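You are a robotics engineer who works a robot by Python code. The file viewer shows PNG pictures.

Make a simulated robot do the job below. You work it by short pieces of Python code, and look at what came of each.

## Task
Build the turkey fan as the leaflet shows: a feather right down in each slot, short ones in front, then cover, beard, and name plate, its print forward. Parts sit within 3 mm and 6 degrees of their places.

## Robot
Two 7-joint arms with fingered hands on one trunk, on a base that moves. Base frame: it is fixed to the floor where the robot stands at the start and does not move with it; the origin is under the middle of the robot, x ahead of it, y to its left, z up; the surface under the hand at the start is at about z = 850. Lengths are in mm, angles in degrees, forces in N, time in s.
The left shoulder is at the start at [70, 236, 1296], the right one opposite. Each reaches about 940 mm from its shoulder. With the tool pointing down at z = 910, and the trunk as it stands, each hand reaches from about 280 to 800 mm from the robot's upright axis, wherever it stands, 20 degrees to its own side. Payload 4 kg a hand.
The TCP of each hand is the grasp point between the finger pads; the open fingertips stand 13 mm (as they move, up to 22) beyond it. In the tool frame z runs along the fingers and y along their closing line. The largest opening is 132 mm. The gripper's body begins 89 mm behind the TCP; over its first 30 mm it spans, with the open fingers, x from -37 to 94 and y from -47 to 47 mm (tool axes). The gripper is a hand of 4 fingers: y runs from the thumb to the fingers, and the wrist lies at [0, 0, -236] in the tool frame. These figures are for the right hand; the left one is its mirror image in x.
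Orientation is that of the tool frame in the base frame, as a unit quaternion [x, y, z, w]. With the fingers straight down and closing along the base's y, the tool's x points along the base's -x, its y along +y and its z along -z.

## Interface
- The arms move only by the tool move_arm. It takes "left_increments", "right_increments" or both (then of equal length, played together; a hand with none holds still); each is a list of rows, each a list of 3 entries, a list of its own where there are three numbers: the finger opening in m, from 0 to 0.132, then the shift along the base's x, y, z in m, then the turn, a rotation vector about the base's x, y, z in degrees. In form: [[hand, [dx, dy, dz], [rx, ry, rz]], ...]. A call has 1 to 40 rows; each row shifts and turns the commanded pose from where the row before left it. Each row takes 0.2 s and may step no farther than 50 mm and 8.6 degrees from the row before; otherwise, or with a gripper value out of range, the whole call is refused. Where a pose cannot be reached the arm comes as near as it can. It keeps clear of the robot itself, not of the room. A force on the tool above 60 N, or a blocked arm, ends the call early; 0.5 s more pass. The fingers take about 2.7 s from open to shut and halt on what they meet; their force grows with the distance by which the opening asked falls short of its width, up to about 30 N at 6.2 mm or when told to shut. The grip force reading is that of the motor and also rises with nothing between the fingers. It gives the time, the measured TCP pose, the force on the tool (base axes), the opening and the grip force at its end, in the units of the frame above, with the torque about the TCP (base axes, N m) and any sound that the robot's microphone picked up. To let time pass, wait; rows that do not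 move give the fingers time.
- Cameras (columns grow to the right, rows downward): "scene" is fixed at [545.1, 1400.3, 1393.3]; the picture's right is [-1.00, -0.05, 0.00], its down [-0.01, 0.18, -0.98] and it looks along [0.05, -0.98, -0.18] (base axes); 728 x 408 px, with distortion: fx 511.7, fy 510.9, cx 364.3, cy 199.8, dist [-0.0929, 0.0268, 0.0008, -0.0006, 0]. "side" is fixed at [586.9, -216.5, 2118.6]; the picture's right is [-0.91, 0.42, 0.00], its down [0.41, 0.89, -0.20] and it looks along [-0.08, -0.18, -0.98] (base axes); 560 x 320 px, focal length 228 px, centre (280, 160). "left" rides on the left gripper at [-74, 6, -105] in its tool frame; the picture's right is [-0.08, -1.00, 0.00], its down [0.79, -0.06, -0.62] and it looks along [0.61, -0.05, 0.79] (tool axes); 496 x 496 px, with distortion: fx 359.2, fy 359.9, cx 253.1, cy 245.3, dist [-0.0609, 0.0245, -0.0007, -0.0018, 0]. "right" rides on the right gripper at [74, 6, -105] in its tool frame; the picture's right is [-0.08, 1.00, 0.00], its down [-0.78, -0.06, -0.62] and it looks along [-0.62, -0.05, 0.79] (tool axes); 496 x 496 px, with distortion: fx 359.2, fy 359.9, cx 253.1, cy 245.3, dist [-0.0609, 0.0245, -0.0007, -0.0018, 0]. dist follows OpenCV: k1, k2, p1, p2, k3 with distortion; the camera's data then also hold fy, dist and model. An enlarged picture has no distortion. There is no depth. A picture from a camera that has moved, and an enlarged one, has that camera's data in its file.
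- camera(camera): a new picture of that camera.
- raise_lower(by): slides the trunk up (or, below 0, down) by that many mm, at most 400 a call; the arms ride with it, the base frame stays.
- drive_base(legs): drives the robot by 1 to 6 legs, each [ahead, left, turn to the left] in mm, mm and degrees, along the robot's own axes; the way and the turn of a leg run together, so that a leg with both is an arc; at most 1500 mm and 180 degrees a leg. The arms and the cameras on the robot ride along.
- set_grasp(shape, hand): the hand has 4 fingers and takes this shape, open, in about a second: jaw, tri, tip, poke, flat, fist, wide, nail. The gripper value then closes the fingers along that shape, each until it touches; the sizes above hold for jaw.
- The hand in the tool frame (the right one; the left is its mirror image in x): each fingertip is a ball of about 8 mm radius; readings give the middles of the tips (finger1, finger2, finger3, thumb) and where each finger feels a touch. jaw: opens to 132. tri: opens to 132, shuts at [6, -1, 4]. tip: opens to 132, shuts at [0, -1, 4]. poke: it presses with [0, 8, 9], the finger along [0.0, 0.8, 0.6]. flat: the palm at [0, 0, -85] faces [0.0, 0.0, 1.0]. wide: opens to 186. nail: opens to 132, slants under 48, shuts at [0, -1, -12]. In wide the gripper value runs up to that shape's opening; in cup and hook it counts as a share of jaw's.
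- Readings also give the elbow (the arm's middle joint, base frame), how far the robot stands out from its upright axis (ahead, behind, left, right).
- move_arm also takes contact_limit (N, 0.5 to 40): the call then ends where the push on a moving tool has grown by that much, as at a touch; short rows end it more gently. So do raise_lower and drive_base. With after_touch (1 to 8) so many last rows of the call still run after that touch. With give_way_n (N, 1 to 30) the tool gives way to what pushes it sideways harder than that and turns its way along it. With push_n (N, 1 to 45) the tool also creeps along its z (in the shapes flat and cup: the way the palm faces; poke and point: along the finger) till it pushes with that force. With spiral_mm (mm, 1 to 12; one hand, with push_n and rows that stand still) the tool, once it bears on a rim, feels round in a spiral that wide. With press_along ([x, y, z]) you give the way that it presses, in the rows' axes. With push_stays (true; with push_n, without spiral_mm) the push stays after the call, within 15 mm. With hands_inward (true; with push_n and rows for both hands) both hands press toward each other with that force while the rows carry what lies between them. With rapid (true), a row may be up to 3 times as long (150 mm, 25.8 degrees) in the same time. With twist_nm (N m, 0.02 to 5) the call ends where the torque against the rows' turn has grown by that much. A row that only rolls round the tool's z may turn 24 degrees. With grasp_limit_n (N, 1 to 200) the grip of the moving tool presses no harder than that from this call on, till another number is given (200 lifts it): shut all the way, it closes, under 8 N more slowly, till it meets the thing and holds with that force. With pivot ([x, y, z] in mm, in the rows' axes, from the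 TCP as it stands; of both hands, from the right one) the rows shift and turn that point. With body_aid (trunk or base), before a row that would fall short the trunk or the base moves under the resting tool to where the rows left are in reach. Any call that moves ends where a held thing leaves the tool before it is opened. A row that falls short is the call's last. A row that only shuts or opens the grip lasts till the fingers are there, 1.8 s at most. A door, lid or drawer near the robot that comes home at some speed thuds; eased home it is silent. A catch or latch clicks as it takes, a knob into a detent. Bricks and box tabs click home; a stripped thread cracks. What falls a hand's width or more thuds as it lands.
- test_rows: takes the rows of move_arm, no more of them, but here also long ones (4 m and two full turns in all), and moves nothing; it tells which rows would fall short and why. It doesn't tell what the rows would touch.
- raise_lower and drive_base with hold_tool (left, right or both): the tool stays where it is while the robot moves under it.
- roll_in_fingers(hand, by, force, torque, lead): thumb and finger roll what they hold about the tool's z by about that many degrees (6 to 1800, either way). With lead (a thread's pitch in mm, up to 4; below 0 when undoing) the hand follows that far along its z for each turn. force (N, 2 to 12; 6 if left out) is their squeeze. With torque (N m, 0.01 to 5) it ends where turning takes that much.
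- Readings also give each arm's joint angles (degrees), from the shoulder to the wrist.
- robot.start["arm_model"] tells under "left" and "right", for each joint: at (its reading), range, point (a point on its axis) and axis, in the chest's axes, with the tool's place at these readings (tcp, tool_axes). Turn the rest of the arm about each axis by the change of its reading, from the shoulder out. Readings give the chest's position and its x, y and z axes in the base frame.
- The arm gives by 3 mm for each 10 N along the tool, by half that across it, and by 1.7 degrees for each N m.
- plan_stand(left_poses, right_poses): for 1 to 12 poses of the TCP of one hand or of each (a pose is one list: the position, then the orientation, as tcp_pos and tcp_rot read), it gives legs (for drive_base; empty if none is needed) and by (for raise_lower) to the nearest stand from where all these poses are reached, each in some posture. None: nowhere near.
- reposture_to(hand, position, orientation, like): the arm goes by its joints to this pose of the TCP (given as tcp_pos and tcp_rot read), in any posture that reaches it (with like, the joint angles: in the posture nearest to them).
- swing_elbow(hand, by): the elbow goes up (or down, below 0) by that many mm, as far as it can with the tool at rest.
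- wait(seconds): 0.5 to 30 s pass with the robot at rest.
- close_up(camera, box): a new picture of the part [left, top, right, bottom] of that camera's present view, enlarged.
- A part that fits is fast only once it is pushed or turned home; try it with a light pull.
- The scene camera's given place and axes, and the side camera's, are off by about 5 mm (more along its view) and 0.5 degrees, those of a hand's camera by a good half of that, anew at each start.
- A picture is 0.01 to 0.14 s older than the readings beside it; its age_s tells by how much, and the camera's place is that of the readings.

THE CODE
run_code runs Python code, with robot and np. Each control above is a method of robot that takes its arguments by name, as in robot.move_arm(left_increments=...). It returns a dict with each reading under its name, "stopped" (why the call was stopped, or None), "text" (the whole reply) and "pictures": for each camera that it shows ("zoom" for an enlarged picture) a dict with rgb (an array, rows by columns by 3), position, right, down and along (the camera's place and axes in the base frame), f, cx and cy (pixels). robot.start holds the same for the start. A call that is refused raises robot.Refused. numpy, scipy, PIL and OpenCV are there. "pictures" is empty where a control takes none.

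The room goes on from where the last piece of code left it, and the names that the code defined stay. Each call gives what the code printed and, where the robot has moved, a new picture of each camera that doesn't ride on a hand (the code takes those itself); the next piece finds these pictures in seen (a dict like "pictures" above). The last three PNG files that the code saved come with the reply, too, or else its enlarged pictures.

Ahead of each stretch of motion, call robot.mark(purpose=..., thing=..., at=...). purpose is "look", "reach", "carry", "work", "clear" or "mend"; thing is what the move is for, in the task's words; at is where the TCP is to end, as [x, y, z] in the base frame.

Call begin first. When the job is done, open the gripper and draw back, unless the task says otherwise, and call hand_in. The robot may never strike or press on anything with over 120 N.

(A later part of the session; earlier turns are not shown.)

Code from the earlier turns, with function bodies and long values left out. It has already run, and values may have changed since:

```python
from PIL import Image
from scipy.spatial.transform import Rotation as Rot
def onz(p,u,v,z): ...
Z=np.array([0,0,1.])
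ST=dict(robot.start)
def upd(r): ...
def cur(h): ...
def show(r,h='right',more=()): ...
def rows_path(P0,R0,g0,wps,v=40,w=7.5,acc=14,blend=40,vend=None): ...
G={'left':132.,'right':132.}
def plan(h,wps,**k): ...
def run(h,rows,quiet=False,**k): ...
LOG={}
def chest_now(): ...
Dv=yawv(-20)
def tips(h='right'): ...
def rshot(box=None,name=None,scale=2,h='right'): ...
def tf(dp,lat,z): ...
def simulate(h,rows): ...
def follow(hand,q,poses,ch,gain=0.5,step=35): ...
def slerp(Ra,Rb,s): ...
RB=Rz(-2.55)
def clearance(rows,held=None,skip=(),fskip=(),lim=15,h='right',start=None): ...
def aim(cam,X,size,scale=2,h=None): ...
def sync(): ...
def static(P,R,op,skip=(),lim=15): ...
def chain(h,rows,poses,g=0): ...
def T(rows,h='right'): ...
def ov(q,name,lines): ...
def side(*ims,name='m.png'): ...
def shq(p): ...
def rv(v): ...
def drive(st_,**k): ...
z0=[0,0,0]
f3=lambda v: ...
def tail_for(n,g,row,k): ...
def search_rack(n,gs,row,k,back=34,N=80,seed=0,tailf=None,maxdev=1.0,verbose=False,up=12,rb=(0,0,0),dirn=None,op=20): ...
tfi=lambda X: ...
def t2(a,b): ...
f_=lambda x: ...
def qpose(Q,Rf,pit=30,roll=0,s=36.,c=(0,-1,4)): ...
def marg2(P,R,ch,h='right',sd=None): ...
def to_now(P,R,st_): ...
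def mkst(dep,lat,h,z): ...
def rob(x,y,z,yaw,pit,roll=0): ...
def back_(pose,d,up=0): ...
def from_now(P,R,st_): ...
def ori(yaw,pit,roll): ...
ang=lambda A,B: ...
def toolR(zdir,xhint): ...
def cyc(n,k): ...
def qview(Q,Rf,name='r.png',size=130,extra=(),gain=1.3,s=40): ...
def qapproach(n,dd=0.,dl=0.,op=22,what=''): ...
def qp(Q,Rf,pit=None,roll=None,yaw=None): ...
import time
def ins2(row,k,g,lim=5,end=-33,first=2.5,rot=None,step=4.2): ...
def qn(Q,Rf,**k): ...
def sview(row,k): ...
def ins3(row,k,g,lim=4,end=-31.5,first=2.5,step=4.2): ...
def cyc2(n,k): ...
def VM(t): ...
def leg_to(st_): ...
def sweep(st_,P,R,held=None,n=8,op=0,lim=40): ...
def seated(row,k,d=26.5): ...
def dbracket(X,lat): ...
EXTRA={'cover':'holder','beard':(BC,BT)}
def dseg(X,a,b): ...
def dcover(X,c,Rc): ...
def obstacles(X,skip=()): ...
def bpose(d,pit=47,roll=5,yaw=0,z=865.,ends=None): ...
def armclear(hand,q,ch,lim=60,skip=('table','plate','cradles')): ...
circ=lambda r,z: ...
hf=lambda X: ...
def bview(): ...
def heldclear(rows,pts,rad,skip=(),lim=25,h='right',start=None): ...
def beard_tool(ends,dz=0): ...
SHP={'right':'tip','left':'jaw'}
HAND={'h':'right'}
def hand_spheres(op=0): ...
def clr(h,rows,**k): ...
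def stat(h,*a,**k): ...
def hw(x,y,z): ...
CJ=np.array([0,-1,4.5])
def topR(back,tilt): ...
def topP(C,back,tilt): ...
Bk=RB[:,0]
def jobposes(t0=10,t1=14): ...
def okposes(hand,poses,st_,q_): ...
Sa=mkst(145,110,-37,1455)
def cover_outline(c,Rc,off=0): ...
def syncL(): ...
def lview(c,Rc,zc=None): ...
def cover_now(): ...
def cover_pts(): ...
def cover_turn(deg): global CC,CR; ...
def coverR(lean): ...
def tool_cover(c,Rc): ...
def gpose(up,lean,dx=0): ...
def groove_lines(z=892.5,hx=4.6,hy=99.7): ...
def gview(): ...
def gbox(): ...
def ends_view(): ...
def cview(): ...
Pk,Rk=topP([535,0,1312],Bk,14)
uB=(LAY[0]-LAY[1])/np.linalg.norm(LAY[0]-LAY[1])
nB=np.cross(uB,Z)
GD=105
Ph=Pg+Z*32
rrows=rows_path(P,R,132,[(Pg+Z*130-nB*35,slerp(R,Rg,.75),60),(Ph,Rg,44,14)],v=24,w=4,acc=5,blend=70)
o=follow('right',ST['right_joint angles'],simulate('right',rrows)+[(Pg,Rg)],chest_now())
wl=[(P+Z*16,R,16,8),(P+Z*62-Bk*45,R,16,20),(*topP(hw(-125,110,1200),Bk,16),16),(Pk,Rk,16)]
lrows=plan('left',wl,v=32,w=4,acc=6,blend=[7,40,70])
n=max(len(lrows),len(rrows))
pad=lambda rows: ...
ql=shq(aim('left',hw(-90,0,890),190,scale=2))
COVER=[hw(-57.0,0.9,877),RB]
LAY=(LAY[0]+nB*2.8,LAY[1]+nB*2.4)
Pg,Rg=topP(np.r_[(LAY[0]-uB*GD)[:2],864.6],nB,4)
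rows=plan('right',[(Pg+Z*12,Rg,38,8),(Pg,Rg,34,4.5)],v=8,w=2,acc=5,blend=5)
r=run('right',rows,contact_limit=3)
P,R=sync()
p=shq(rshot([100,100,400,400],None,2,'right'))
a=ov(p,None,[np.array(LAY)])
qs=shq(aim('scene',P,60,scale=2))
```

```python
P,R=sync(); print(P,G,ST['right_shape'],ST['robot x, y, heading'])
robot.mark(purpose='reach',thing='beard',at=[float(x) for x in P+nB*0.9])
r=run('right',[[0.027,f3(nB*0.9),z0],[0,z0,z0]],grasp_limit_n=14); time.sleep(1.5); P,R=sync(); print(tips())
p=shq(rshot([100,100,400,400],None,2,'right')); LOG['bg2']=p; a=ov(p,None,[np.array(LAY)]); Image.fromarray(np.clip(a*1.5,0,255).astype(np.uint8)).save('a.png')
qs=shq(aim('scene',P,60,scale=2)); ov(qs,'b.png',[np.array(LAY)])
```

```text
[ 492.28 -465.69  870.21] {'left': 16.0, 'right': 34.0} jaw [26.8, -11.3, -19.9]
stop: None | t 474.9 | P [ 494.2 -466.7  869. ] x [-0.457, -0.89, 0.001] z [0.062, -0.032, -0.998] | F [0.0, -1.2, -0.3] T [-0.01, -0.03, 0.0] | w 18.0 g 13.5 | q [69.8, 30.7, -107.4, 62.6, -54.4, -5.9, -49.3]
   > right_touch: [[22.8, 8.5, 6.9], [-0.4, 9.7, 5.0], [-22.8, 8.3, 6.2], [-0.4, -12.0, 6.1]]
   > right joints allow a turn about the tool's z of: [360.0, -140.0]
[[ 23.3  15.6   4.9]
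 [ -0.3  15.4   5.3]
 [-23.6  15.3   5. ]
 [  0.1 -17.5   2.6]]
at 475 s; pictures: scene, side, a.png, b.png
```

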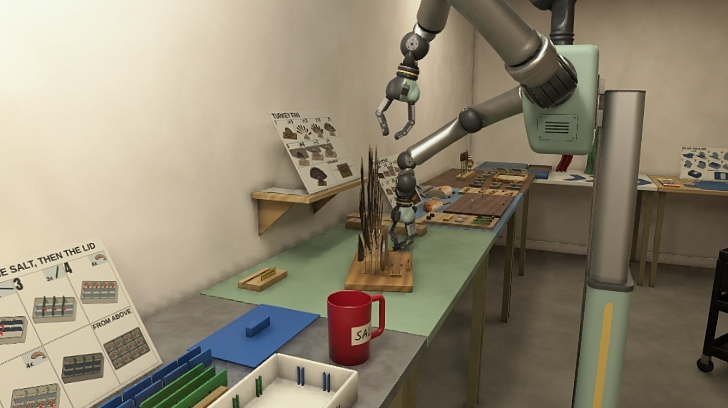

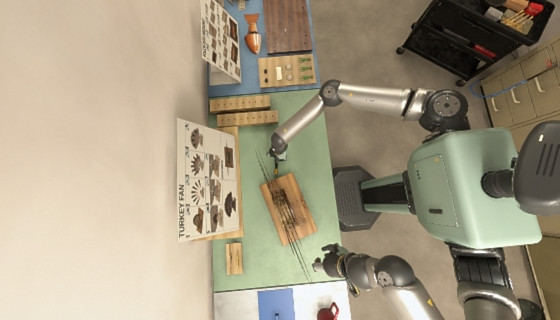

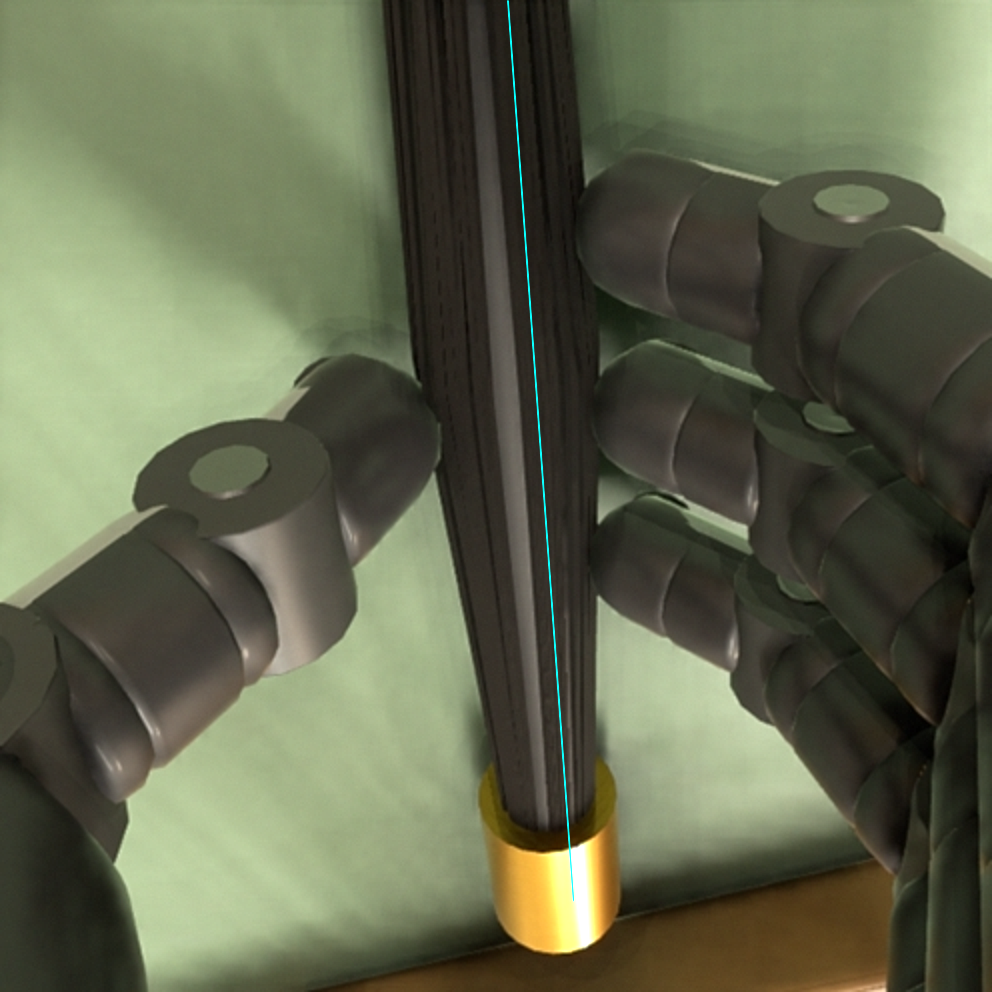

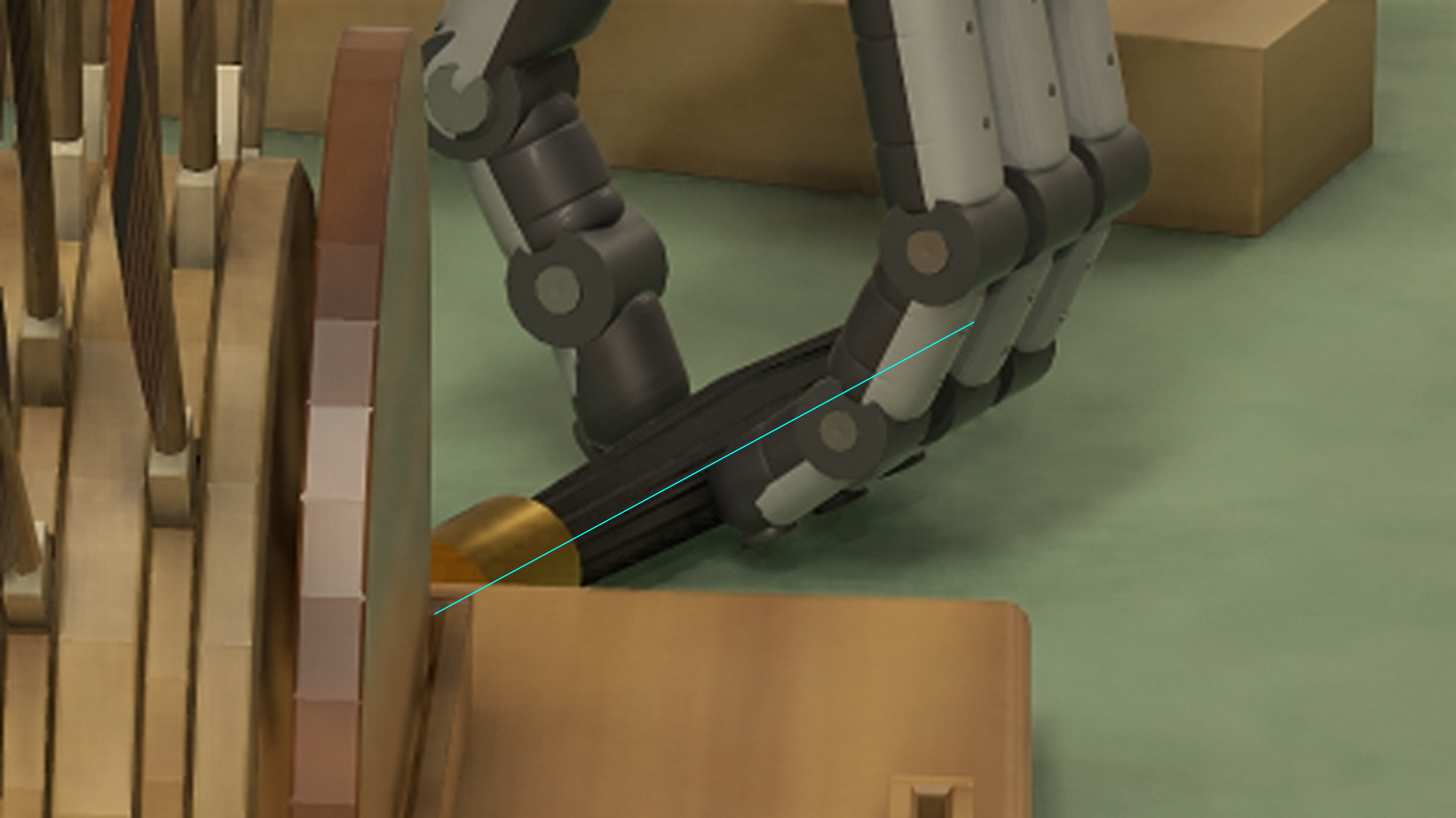

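```python
P,R=sync(); BCt=np.array([-103.5,-1.3,7.3]); BUt=np.array([-1.,0,0])
def beard_now(): P,R=cur('right'); return P+R@BCt,R@BUt
def tool_beard(c,inc=8,tilt=26):
    R=rv(-Bk*inc)@topR(Bk,tilt); ut=np.array([-1.,0,0]); ax=np.cross(BUt,ut); R=R@Rot.from_rotvec(ax).as_matrix(); return np.array(c)-R@BCt,R
Ph,Rh=tool_beard(hw(-95.3,97.5,901)); print((Rh@BUt).round(3),hf(Ph))
Pm,Rm_=tool_beard(hw(-106,-105,912),4,24); P3,R3=tool_beard(hw(-100,85,912),8,26)
wps=[(P+Z*42-Bk*4,slerp(R,Rm_,.12),0,14),(Pm,Rm_,0),(P3,R3,0,18),(Ph,Rh,0,7)]
rows=plan('right',wps,v=28,w=5,acc=7,blend=[25,50,10]); pts=BCt-np.outer(np.linspace(0,190,20),BUt)
print(T(rows),clearance([[.018,b,c] for a,b,c in rows],skip=('beard',),start=(P,R,18),lim=25),heldclear(rows,pts,11,skip=('beard',)))
o=follow('right',ST['right_joint angles'],simulate('right',rows),chest_now())
for x in o[3::4]+[o[-1]]: print(x[0].round(0),np.round(x[1:4],0),x[4].round(0),armclear('right',x[0],chest_now()))
print('wrist to left hand',np.linalg.norm(Ph-Rh[:,2]*236-cur('left')[0]))
q_=LOG['cr1']
for nm,uv in(('end wall inner',(492,53)),('ear back inner',(540,190)),('ear front inner',(447,203))): print(nm,hf(onz(q_,*uv,882.5)))
q_=LOG['lay1']; print('cap length',np.linalg.norm(onz(q_,704,367,861.5)-onz(q_,640,414,861.5)),np.linalg.norm(onz(q_,664,324,861.5)-onz(q_,607,374,861.5)))
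```

```text
[ 0.04  0.99 -0.14] [-99.67  -4.16 921.34]
22 rows: every row is in reach {('hand', 'table'): (6.3, 1), ('hand', 'cradles'): (7.8, 22), ('hand', 'cover'): (7.5, 22), ('hand', 'hub'): (22.3, 22)} {'table': (2.3, 1), 'plate': (13.9, 2), 'cradles': (-0.5, 22), 'cover': (23.0, 22)}
[  74.   37. -107.   77.  -55.  -12.  -49.] [ 0. 29. 88.] [ 218. -525. 1363.] {}
[  73.   41. -109.   94.  -44.  -29.  -58.] [ 0. 37. 94.] [ 195. -541. 1360.] {}
[  69.   35. -106.   99.  -45.  -41.  -57.] [ 0. 39. 86.] [ 217. -516. 1337.] {}
[  66.   26. -103.   98.  -54.  -48.  -47.] [ 0. 30. 72.] [ 253. -472. 1315.] {}
[  64.   15. -102.   93.  -62.  -52.  -39.] [ 0. 22. 55.] [ 284. -417. 1299.] {}
[  64.   13. -102.   91.  -61.  -52.  -40.] [ 0. 23. 53.] [ 287. -408. 1294.] {}
wrist to left hand 269.6531261040494
end wall inner [-94.68  99.68 882.5 ]
ear back inner [-83.44  69.85 882.5 ]
ear front inner [-106.33   69.68  882.5 ]
cap length 31.818118417538763 30.35901881720072
at 475 s; pictures: scene, side
```

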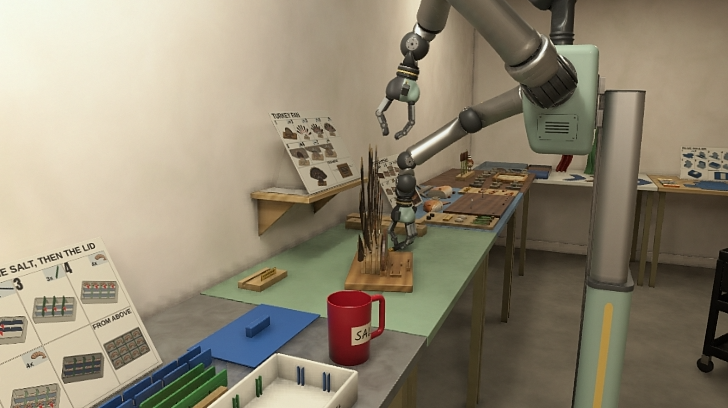

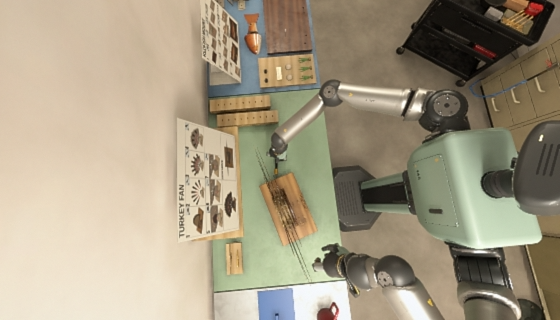

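```python
robot.mark(purpose='carry',thing='beard to its cradle',at=[float(x) for x in Ph])
r=run('right',rows); time.sleep(2)
def capline(c,u,L=28,r=11):
    a=np.cross(u,Z); a/=np.linalg.norm(a); b=np.cross(a,u); th=np.linspace(0,2*np.pi,25)
    return [np.array([c-u*s+r*(a*np.cos(t)+b*np.sin(t)) for t in th]) for s in(0,L)]+[np.array([c,c-u*190])]
def pocket(): return [np.array([hw(x,y,882.5) for x,y in[(-107.4,69.8),(-83.2,69.8),(-83.2,99.7),(-107.4,99.7),(-107.4,69.8)]])]
def bcheck():
    P,R=sync(); syncL(); c,u=beard_now(); print('cap end',hf(c).round(1),'dir',(RB.T@u).round(3))
    qs=shq(aim('scene',hw(-95,30,925),80,scale=2)); a=qs['rgb']; w=a.shape[1]
    q2=shq(aim('scene',hw(-95,90,890),36,scale=2)); side(a[:,w//2-330:w//2+330],ov(q2,None,capline(c,u)+pocket())[:,w//2-350:w//2+350],name='b.png')
    ql=shq(aim('left',hw(-95,82,890),50,scale=1.4)); side(ql['rgb'],ov(ql,None,capline(c,u)+pocket()),name='a.png')
    qr=shq(rshot([120,120,380,380],None,1.6,'right')); a=ov(qr,None,pocket()); Image.fromarray(np.clip(a*1.5,0,255).astype(np.uint8)).save('c.png'); return qs,q2,ql,qr
qs,q2,ql,qr=bcheck()
```

```text
stop: None | t 480.4 | P [ 507.2 -183.5  922.7] x [-0.047, -0.989, 0.138] z [0.437, -0.145, -0.888] | F [-0.1, 0.3, 0.0] T [0.01, -0.04, -0.01] | w 17.0 g 14.1 | q [66.8, 12.6, -106.1, 92.5, -60.2, -50.2, -36.0]
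   > right_touch: [[23.3, 8.8, 5.8], [0.0, 10.6, 6.2], [-23.8, 9.0, 6.0], [-0.2, -11.2, 6.7]]
   > right joints allow a turn about the tool's z of: [360.0, -170.0]
cap end [-95.6  97.9 902.1] dir [-0.    0.99 -0.14]
at 480 s; pictures: scene, side, b.png, a.png, c.png
```

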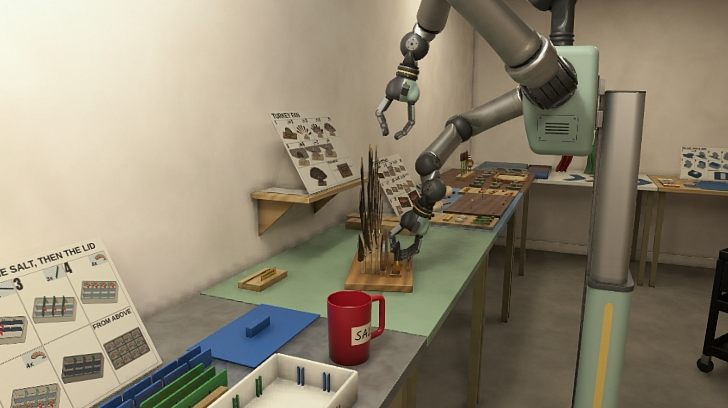

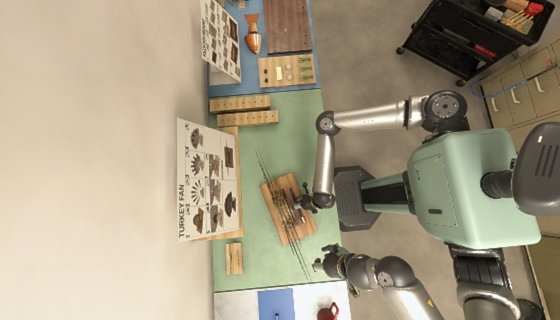

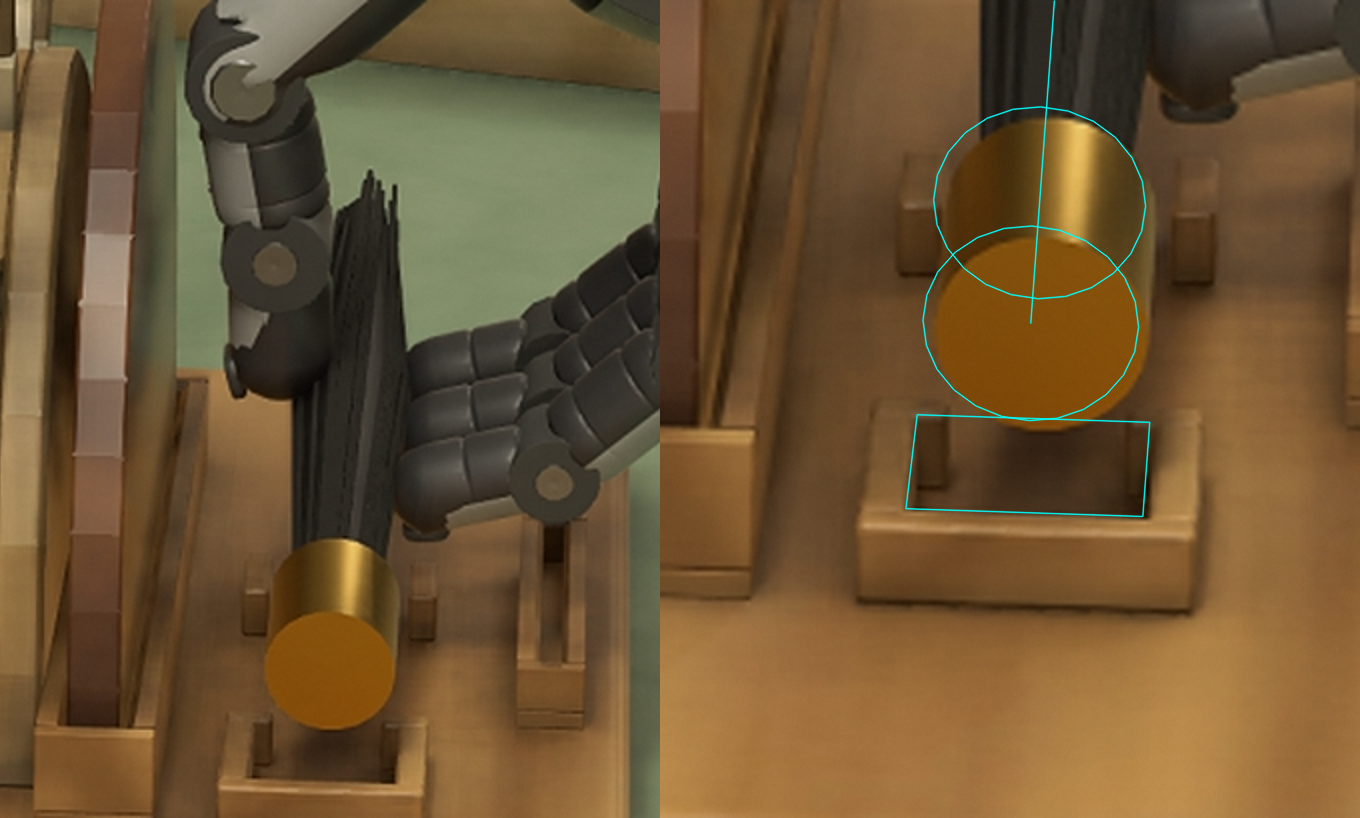

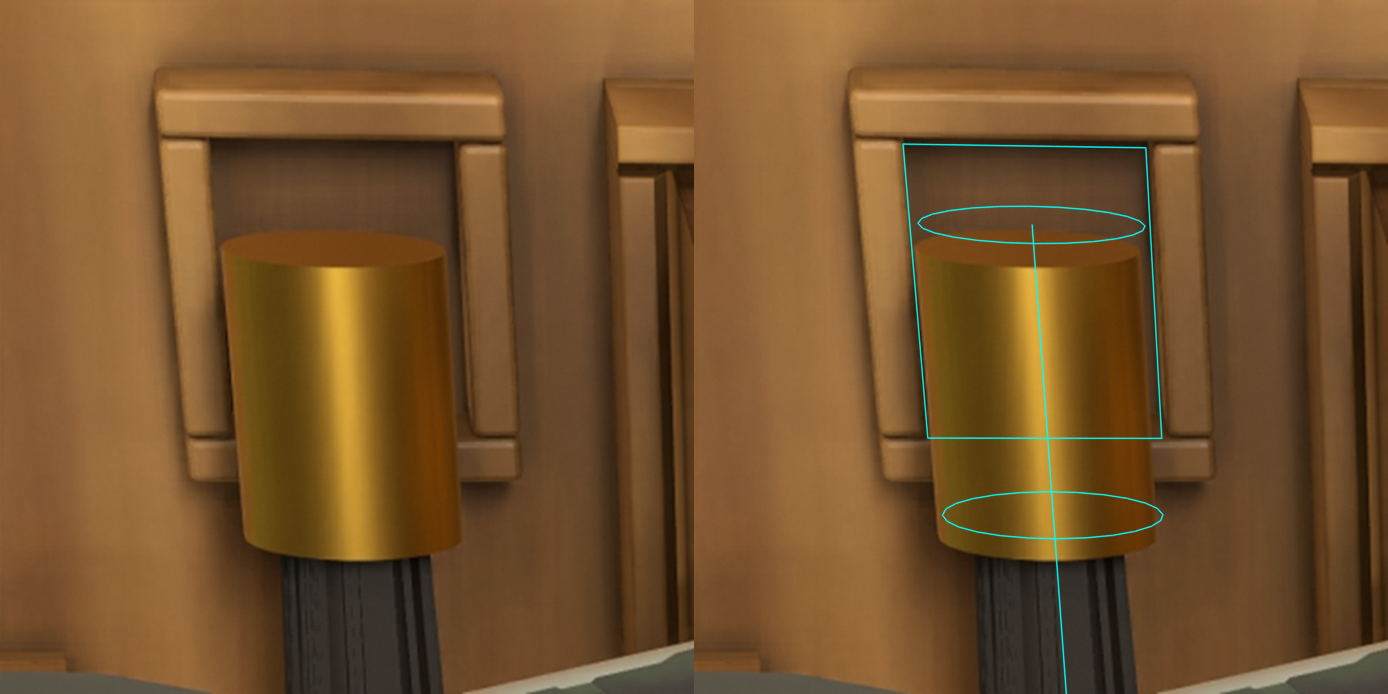

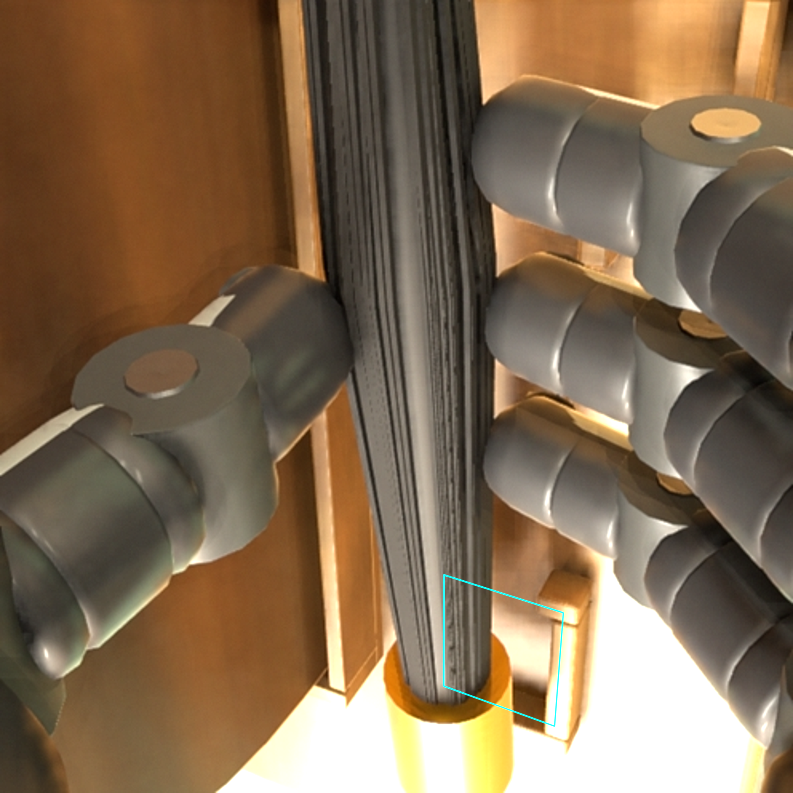

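```python
P,R=sync(); BCt=R.T@(hw(-96.4,94.2,899.8)-P); BUt=R.T@(RB@np.array([0.003,np.cos(np.radians(9.1)),-np.sin(np.radians(9.1))])); print(BCt,BUt)
c,u=beard_now(); c1=hw(-95.4,99.0,896); c2=hw(-95.4,99.6,888.3); R1=rv(-RB[:,1]*2)@R
P1=c1-R1@BCt; P2=c2-R1@BCt; dr=Rot.from_matrix(R1@R.T).as_rotvec(degrees=True)
rows=[[0,f3((P1-P)/2),[float(x) for x in dr/2]]]*2+[[0,f3((P2-P1)/3),z0]]*3
robot.mark(purpose='carry',thing='beard into its cradle',at=[float(x) for x in P2])
r=run('right',rows,contact_limit=3); time.sleep(2); qs,q2,ql,qr=bcheck()
```

```text
[-100.15    0.65    9.47] [-1.    0.    0.02]
stop: None | t 481.9 | P [ 507.8 -179.4  910.7] x [-0.05, -0.989, 0.137] z [0.465, -0.145, -0.873] | F [-0.1, -0.3, 0.1] T [-0.01, -0.01, -0.02] | w 17.0 g 14.1 | q [65.8, 12.0, -108.2, 91.5, -55.8, -52.2, -37.8]
   > right_touch: [[23.2, 9.0, 6.3], [0.2, 10.1, 5.4], [-23.0, 9.1, 6.8], [0.5, -11.0, 5.7]]
   > right joints allow a turn about the tool's z of: [350.0, -160.0]
cap end [-95.6  98.  887.6] dir [ 0.01  0.99 -0.16]
at 482 s; pictures: scene, side, b.png, a.png, c.png
```

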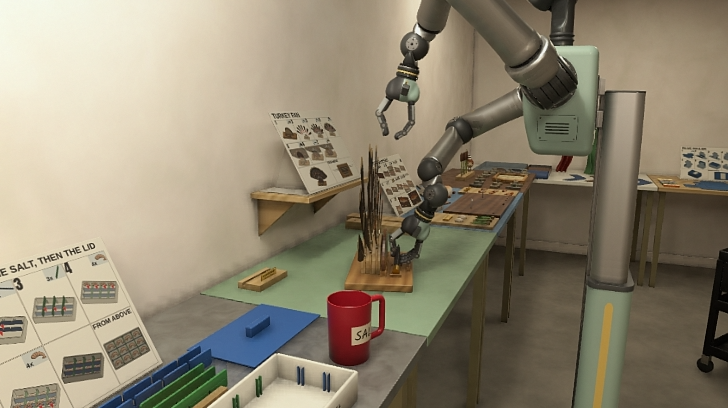

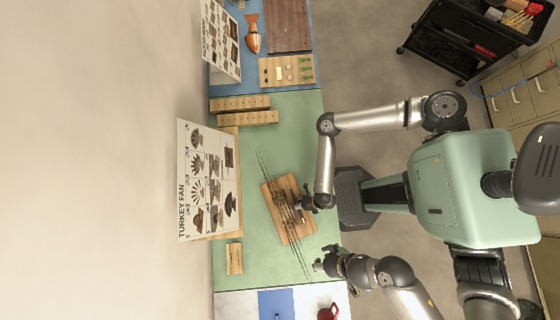

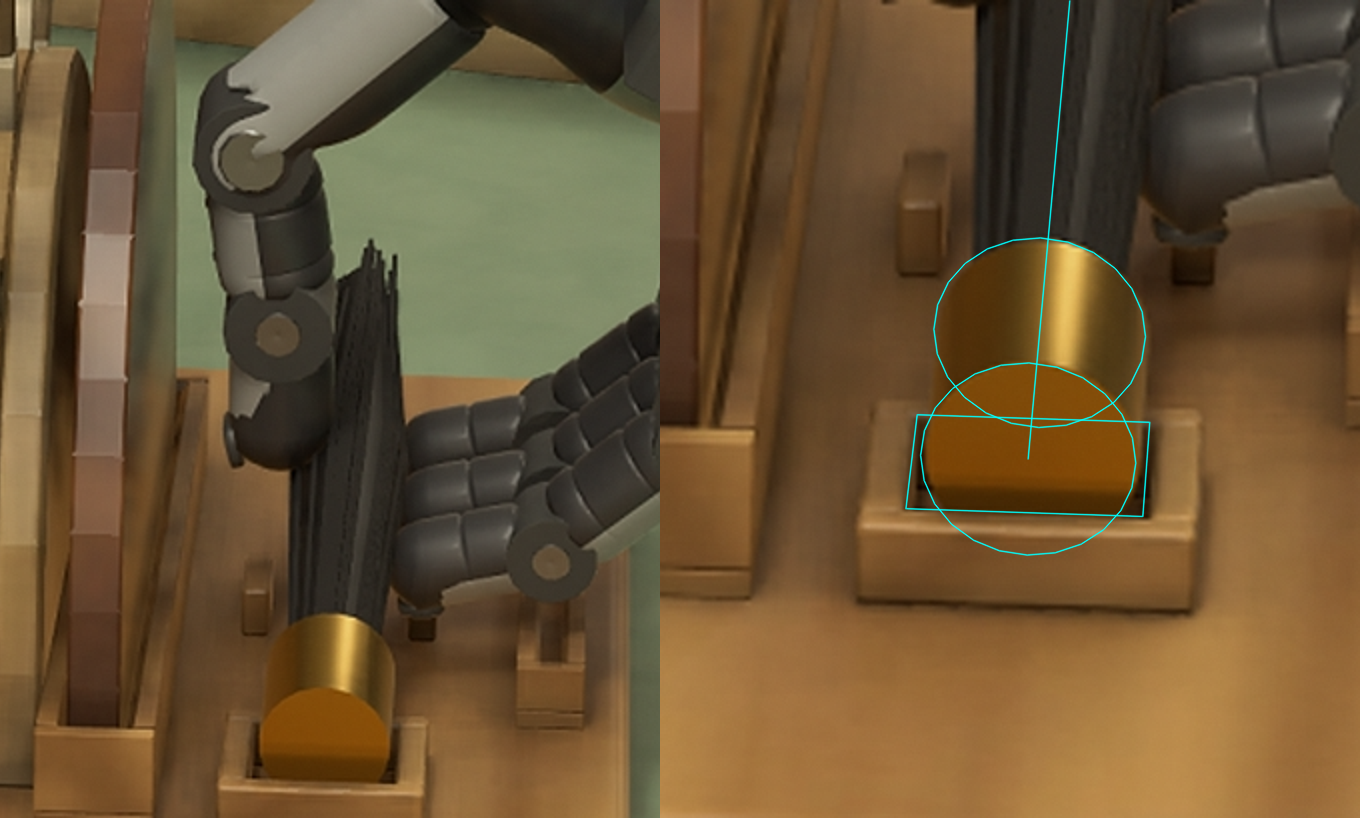

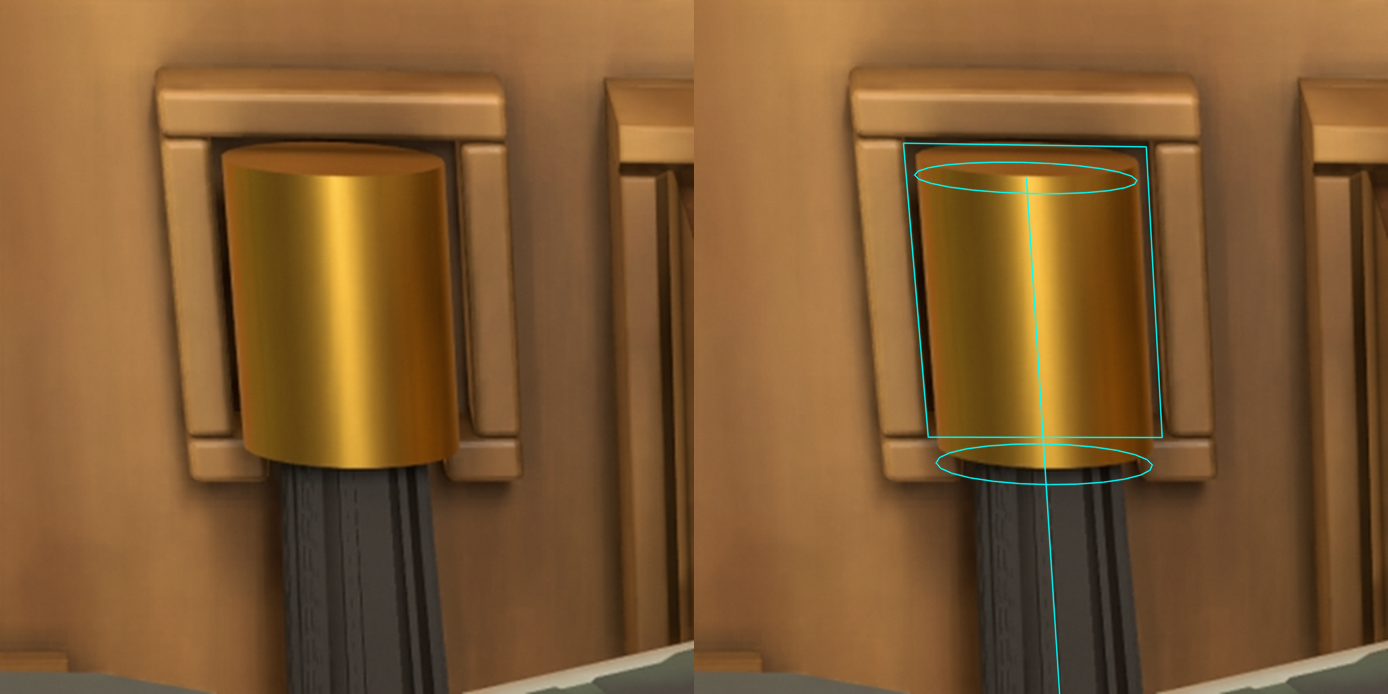

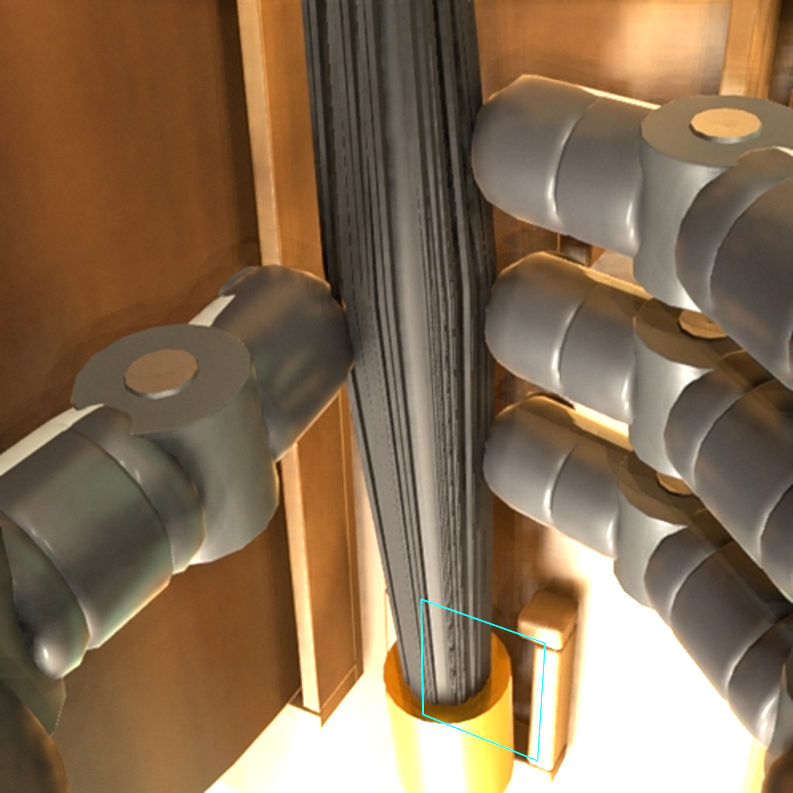

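```python
P,R=sync(); robot.mark(purpose='carry',thing='beard into its cradle',at=[float(x) for x in P+RB[:,1]*0.8])
r=run('right',[[0,f3(RB[:,1]*0.8-Z*0.4),z0]],quiet=True)
robot.mark(purpose='clear',thing='beard',at=[float(x) for x in P-R[:,2]*30])
r=run('right',[[0.026,z0,z0]]); time.sleep(2); qs,q2,ql,qr=bcheck()
```

```text
stop: None | t 483.8 | P [ 508.9 -177.8  909.1] x [-0.05, -0.989, 0.137] z [0.465, -0.145, -0.873] | F [0.4, -0.1, -0.1] T [-0.01, 0.03, 0.01] | w 25.4 g 0.2 | q [65.8, 11.9, -108.2, 91.3, -55.6, -52.1, -38.0]
   > left_mean force: [-0.02, 0.01, -0.27]
   > right_mean force: [0.05, -0.09, 0.07]
   > right joints allow a turn about the tool's z of: [350.0, -160.0]
cap end [-95.5  97.7 886.6] dir [ 0.01  0.99 -0.16]
at 484 s; pictures: scene, side, b.png, a.png, c.png
```

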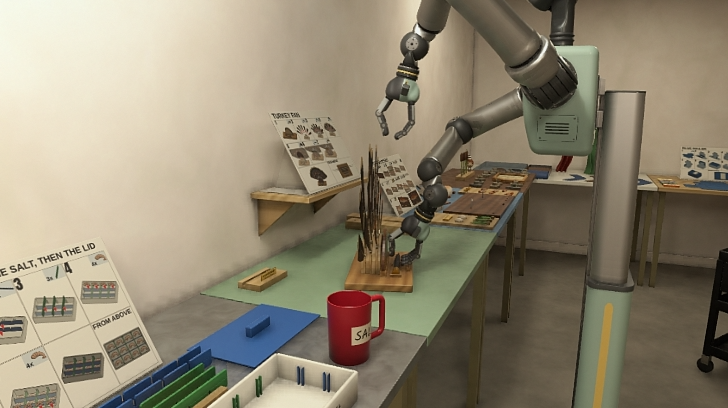

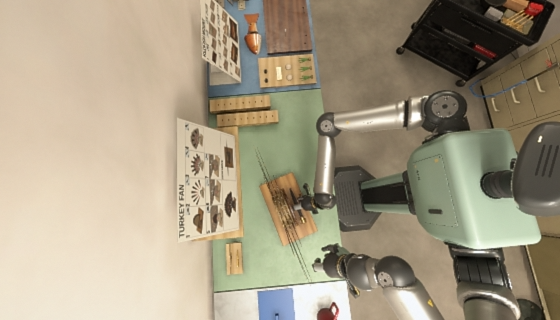

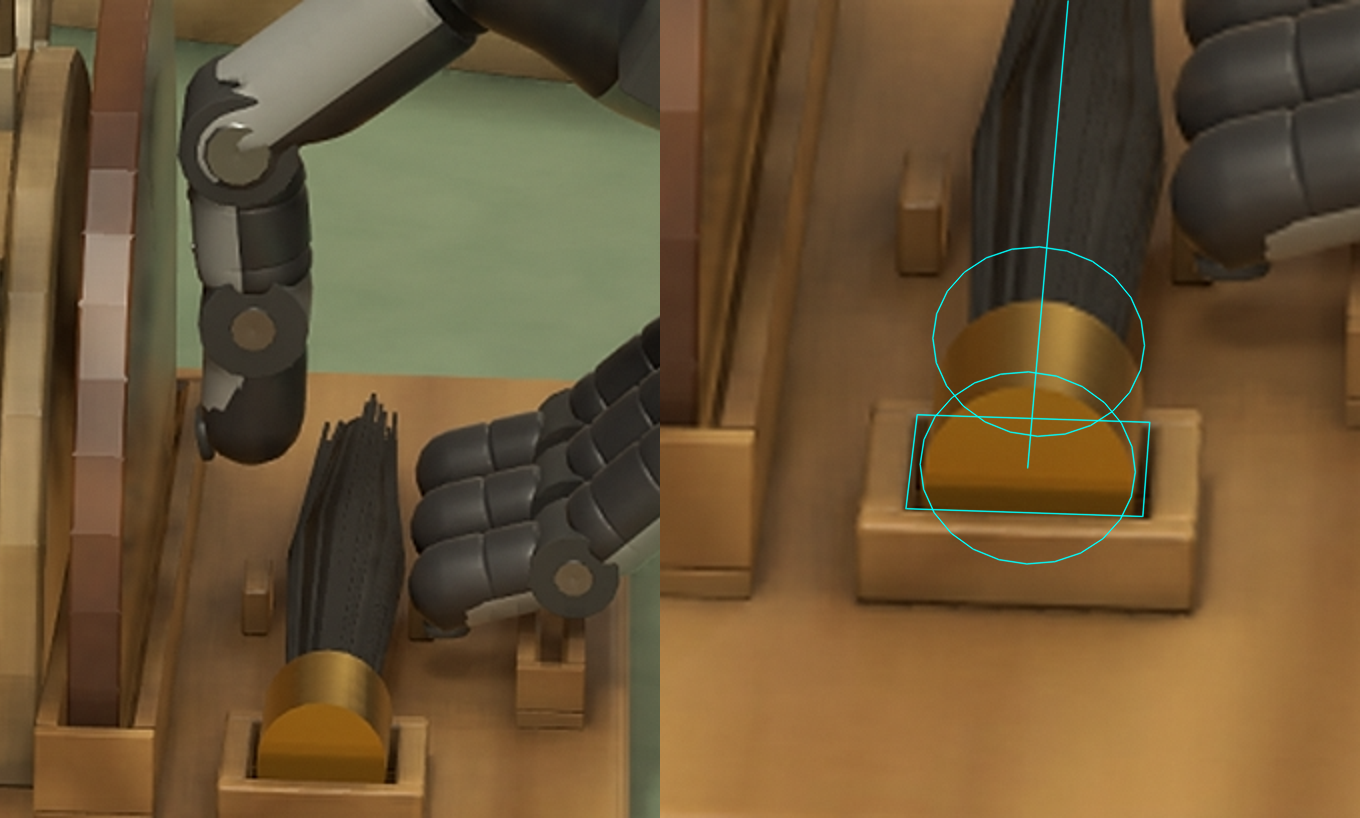

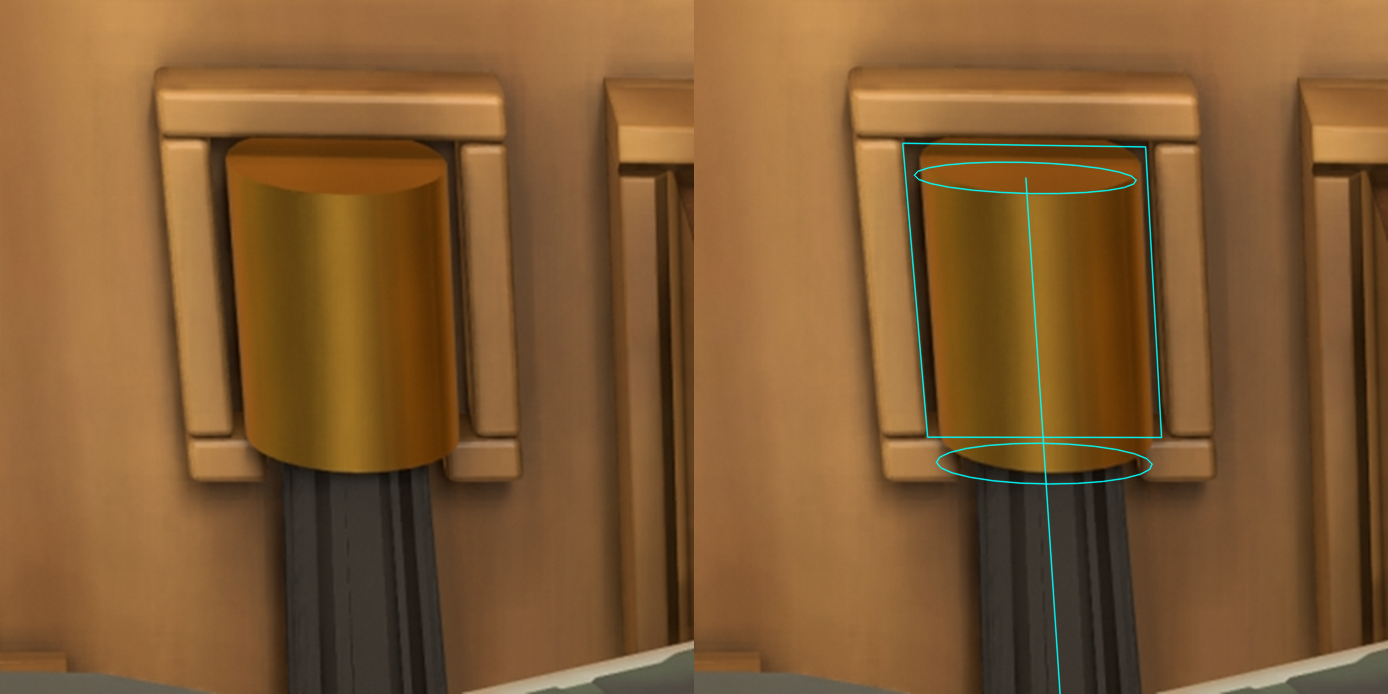

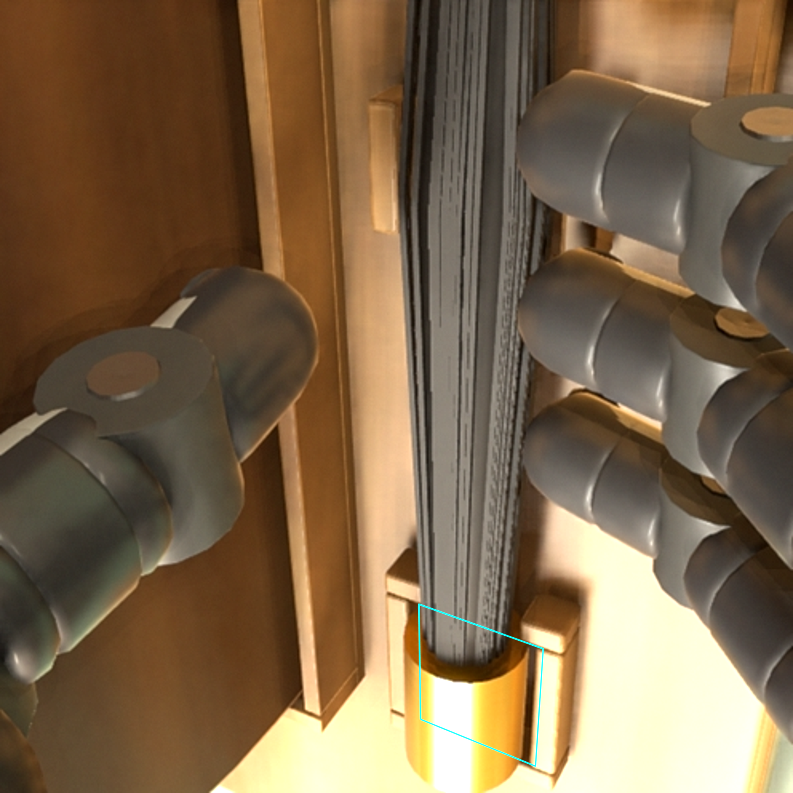

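```python
EXTRA['beard']=(hw(-95.3,98.8,885),hw(-95.3,-92,885))
P,R=sync(); Pk,Rk=topP([385,-345,1050],Bk,22); Rk=rv(-Bk*12)@Rk
wps=[(P+Z*30-Bk*16,R,28,14),(P+Z*95-Bk*70-RB[:,1]*50,R,70),(Pk,Rk,110)]
rows=plan('right',wps,v=30,w=4,acc=7,blend=[15,50]); print(T(rows),clearance(rows,lim=25)); print(sweep(Sa,Pk,Rk,op=110,lim=70))
HAND['h']='left'; print(sweep(Sa,*syncL(),op=16,lim=70)); HAND['h']='right'; print(leg_to(Sa))
```

```text
13 rows: every row is in reach {('hand', 'plate'): (13.6, 1), ('hand', 'cradles'): (-4.4, 1), ('hand', 'hub'): (23.0, 1), ('hand', 'cover'): (8.2, 1), ('hand', 'beard'): (5.2, 1)}
({}, array([ 415.66, -369.62, 1053.8 ]))
({('hand', (1, 1)): 48.3, ('hand', (2, 0.5)): 43.7}, array([ 663.2 ,  -82.79, 1316.22]))
[98.68101896483226, 127.75475961024001, -17.1]
at 484 s; pictures: scene, side
```

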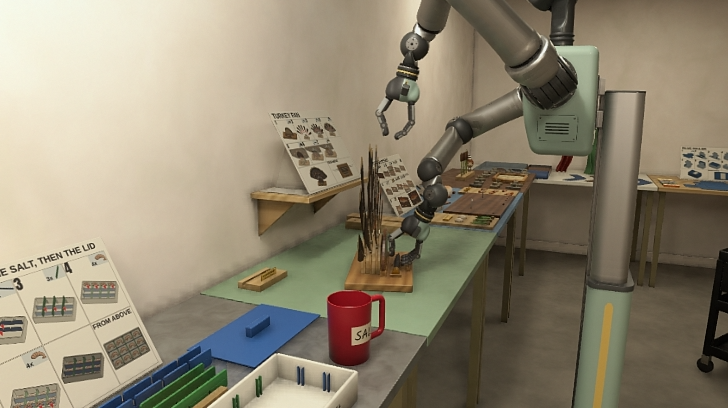

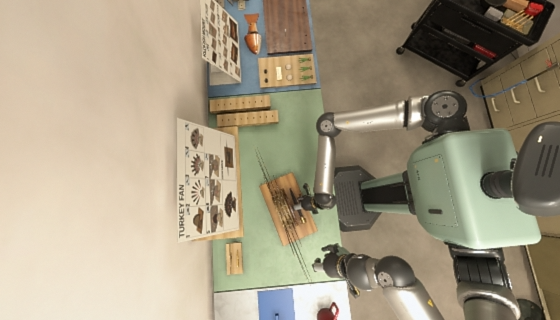

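```python
robot.mark(purpose='clear',thing='beard',at=[float(x) for x in Pk])
r=run('right',rows); time.sleep(1.5)
qr=shq(aim('right',hw(-100,0,890),230,scale=2)); a=ov(qr,None,[]); Image.fromarray(np.clip(a[::-1,::-1]*1.3,0,255).astype(np.uint8)).save('c.png')
robot.mark(purpose='reach',thing='name plate',at=[663.,-83.,1316.])
r=drive(Sa); time.sleep(1.5); P,R=syncL()
def plate_box(c,Rp): return [np.array([c+Rp@[s*1.5,a*39,b*28.5] for a,b in[(-1,0),(1,0),(1,1),(-1,1),(-1,0)]]) for s in(-1,1)]
NP=tf(866,248.7,862)
Ph,Rh=topP(tf(865,248.7,915),Dv,0)
wps=[(*topP(tf(770,215,1270),Dv,14),20),(*topP(tf(850,249,1080),Dv,6),24),(Ph,Rh,24,14)]
rows=plan('left',wps,v=42,w=6,acc=9,blend=[70,60]); print(T(chain('left',rows,[topP(tf(866,248.7,881),Dv,-2)],24),'left')); print(clr('left',rows,lim=60))
o=follow('left',ST['left_joint angles'],simulate('left',rows)+[topP(tf(866,248.7,881),Dv,-2)],chest_now())
for x in o[1::4]+[o[-1]]: print(x[0].round(0),np.round(x[1:4],0),x[4].round(0),armclear('left',x[0],chest_now(),lim=90))
```

```text
stop: None | t 487.5 | P [ 381.6 -345.2 1052.6] x [-0.043, -0.977, 0.208] z [0.371, -0.209, -0.905] | F [-0.1, 0.8, 1.2] T [0.01, 0.03, 0.0] | w 109.5 g 0.2 | q [92.3, 38.7, -117.3, 131.7, -74.1, -40.4, -17.4]
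   > right joints allow a turn about the tool's z of: [190.0, -160.0]
stop: None | t 489.5 | P [ 415.8 -368.7 1053.4] x [-0.328, -0.922, 0.207] z [0.291, -0.307, -0.906] | F [0.1, -0.9, -0.1] T [0.02, 0.0, 0.01] | w 110.8 g 0.1 | q [92.3, 38.7, -117.2, 131.8, -74.2, -40.4, -17.3]
  base [175.9, 51.8, -37.0] [178.4, 50.7, 1452.6]
23 rows: every row is in reach
{('hand', (1, 1)): (58.8, 1), ('hand', (2, 0.5)): (50.7, 1), ('hand', 'holder'): (36.6, 22), ('hand', 'table'): (55.7, 22)}
[ 142.   35. -124.  123.  -69.   20.    8.] [ 0. 14. 89.] [ 640.  226. 1676.] {}
[ 130.   41. -130.  106.  -68.   13.  -14.] [ 0. 16. 96.] [ 680.  235. 1615.] {}
[ 106.   40. -126.   83.  -63.    9.  -30.] [ 0. 20. 95.] [ 717.  195. 1513.] {}
[  93.   35. -122.   67.  -60.   10.  -38.] [ 0. 24. 89.] [ 721.  162. 1451.] {}
[  85.   30. -120.   55.  -59.   13.  -43.] [ 0. 25. 82.] [ 713.  134. 1407.] {}
[  77.   23. -119.   38.  -58.   18.  -49.] [ 0. 26. 72.] [ 695.   97. 1363.] {}
[  70.   11. -134.   16.  -53.   36.  -48.] [ 1.  3. 53.] [ 654.   47. 1313.] {(1, 2): 78, (1, 1): 52, (2, 1.5): 56}
at 490 s; pictures: scene, side, c.png
```

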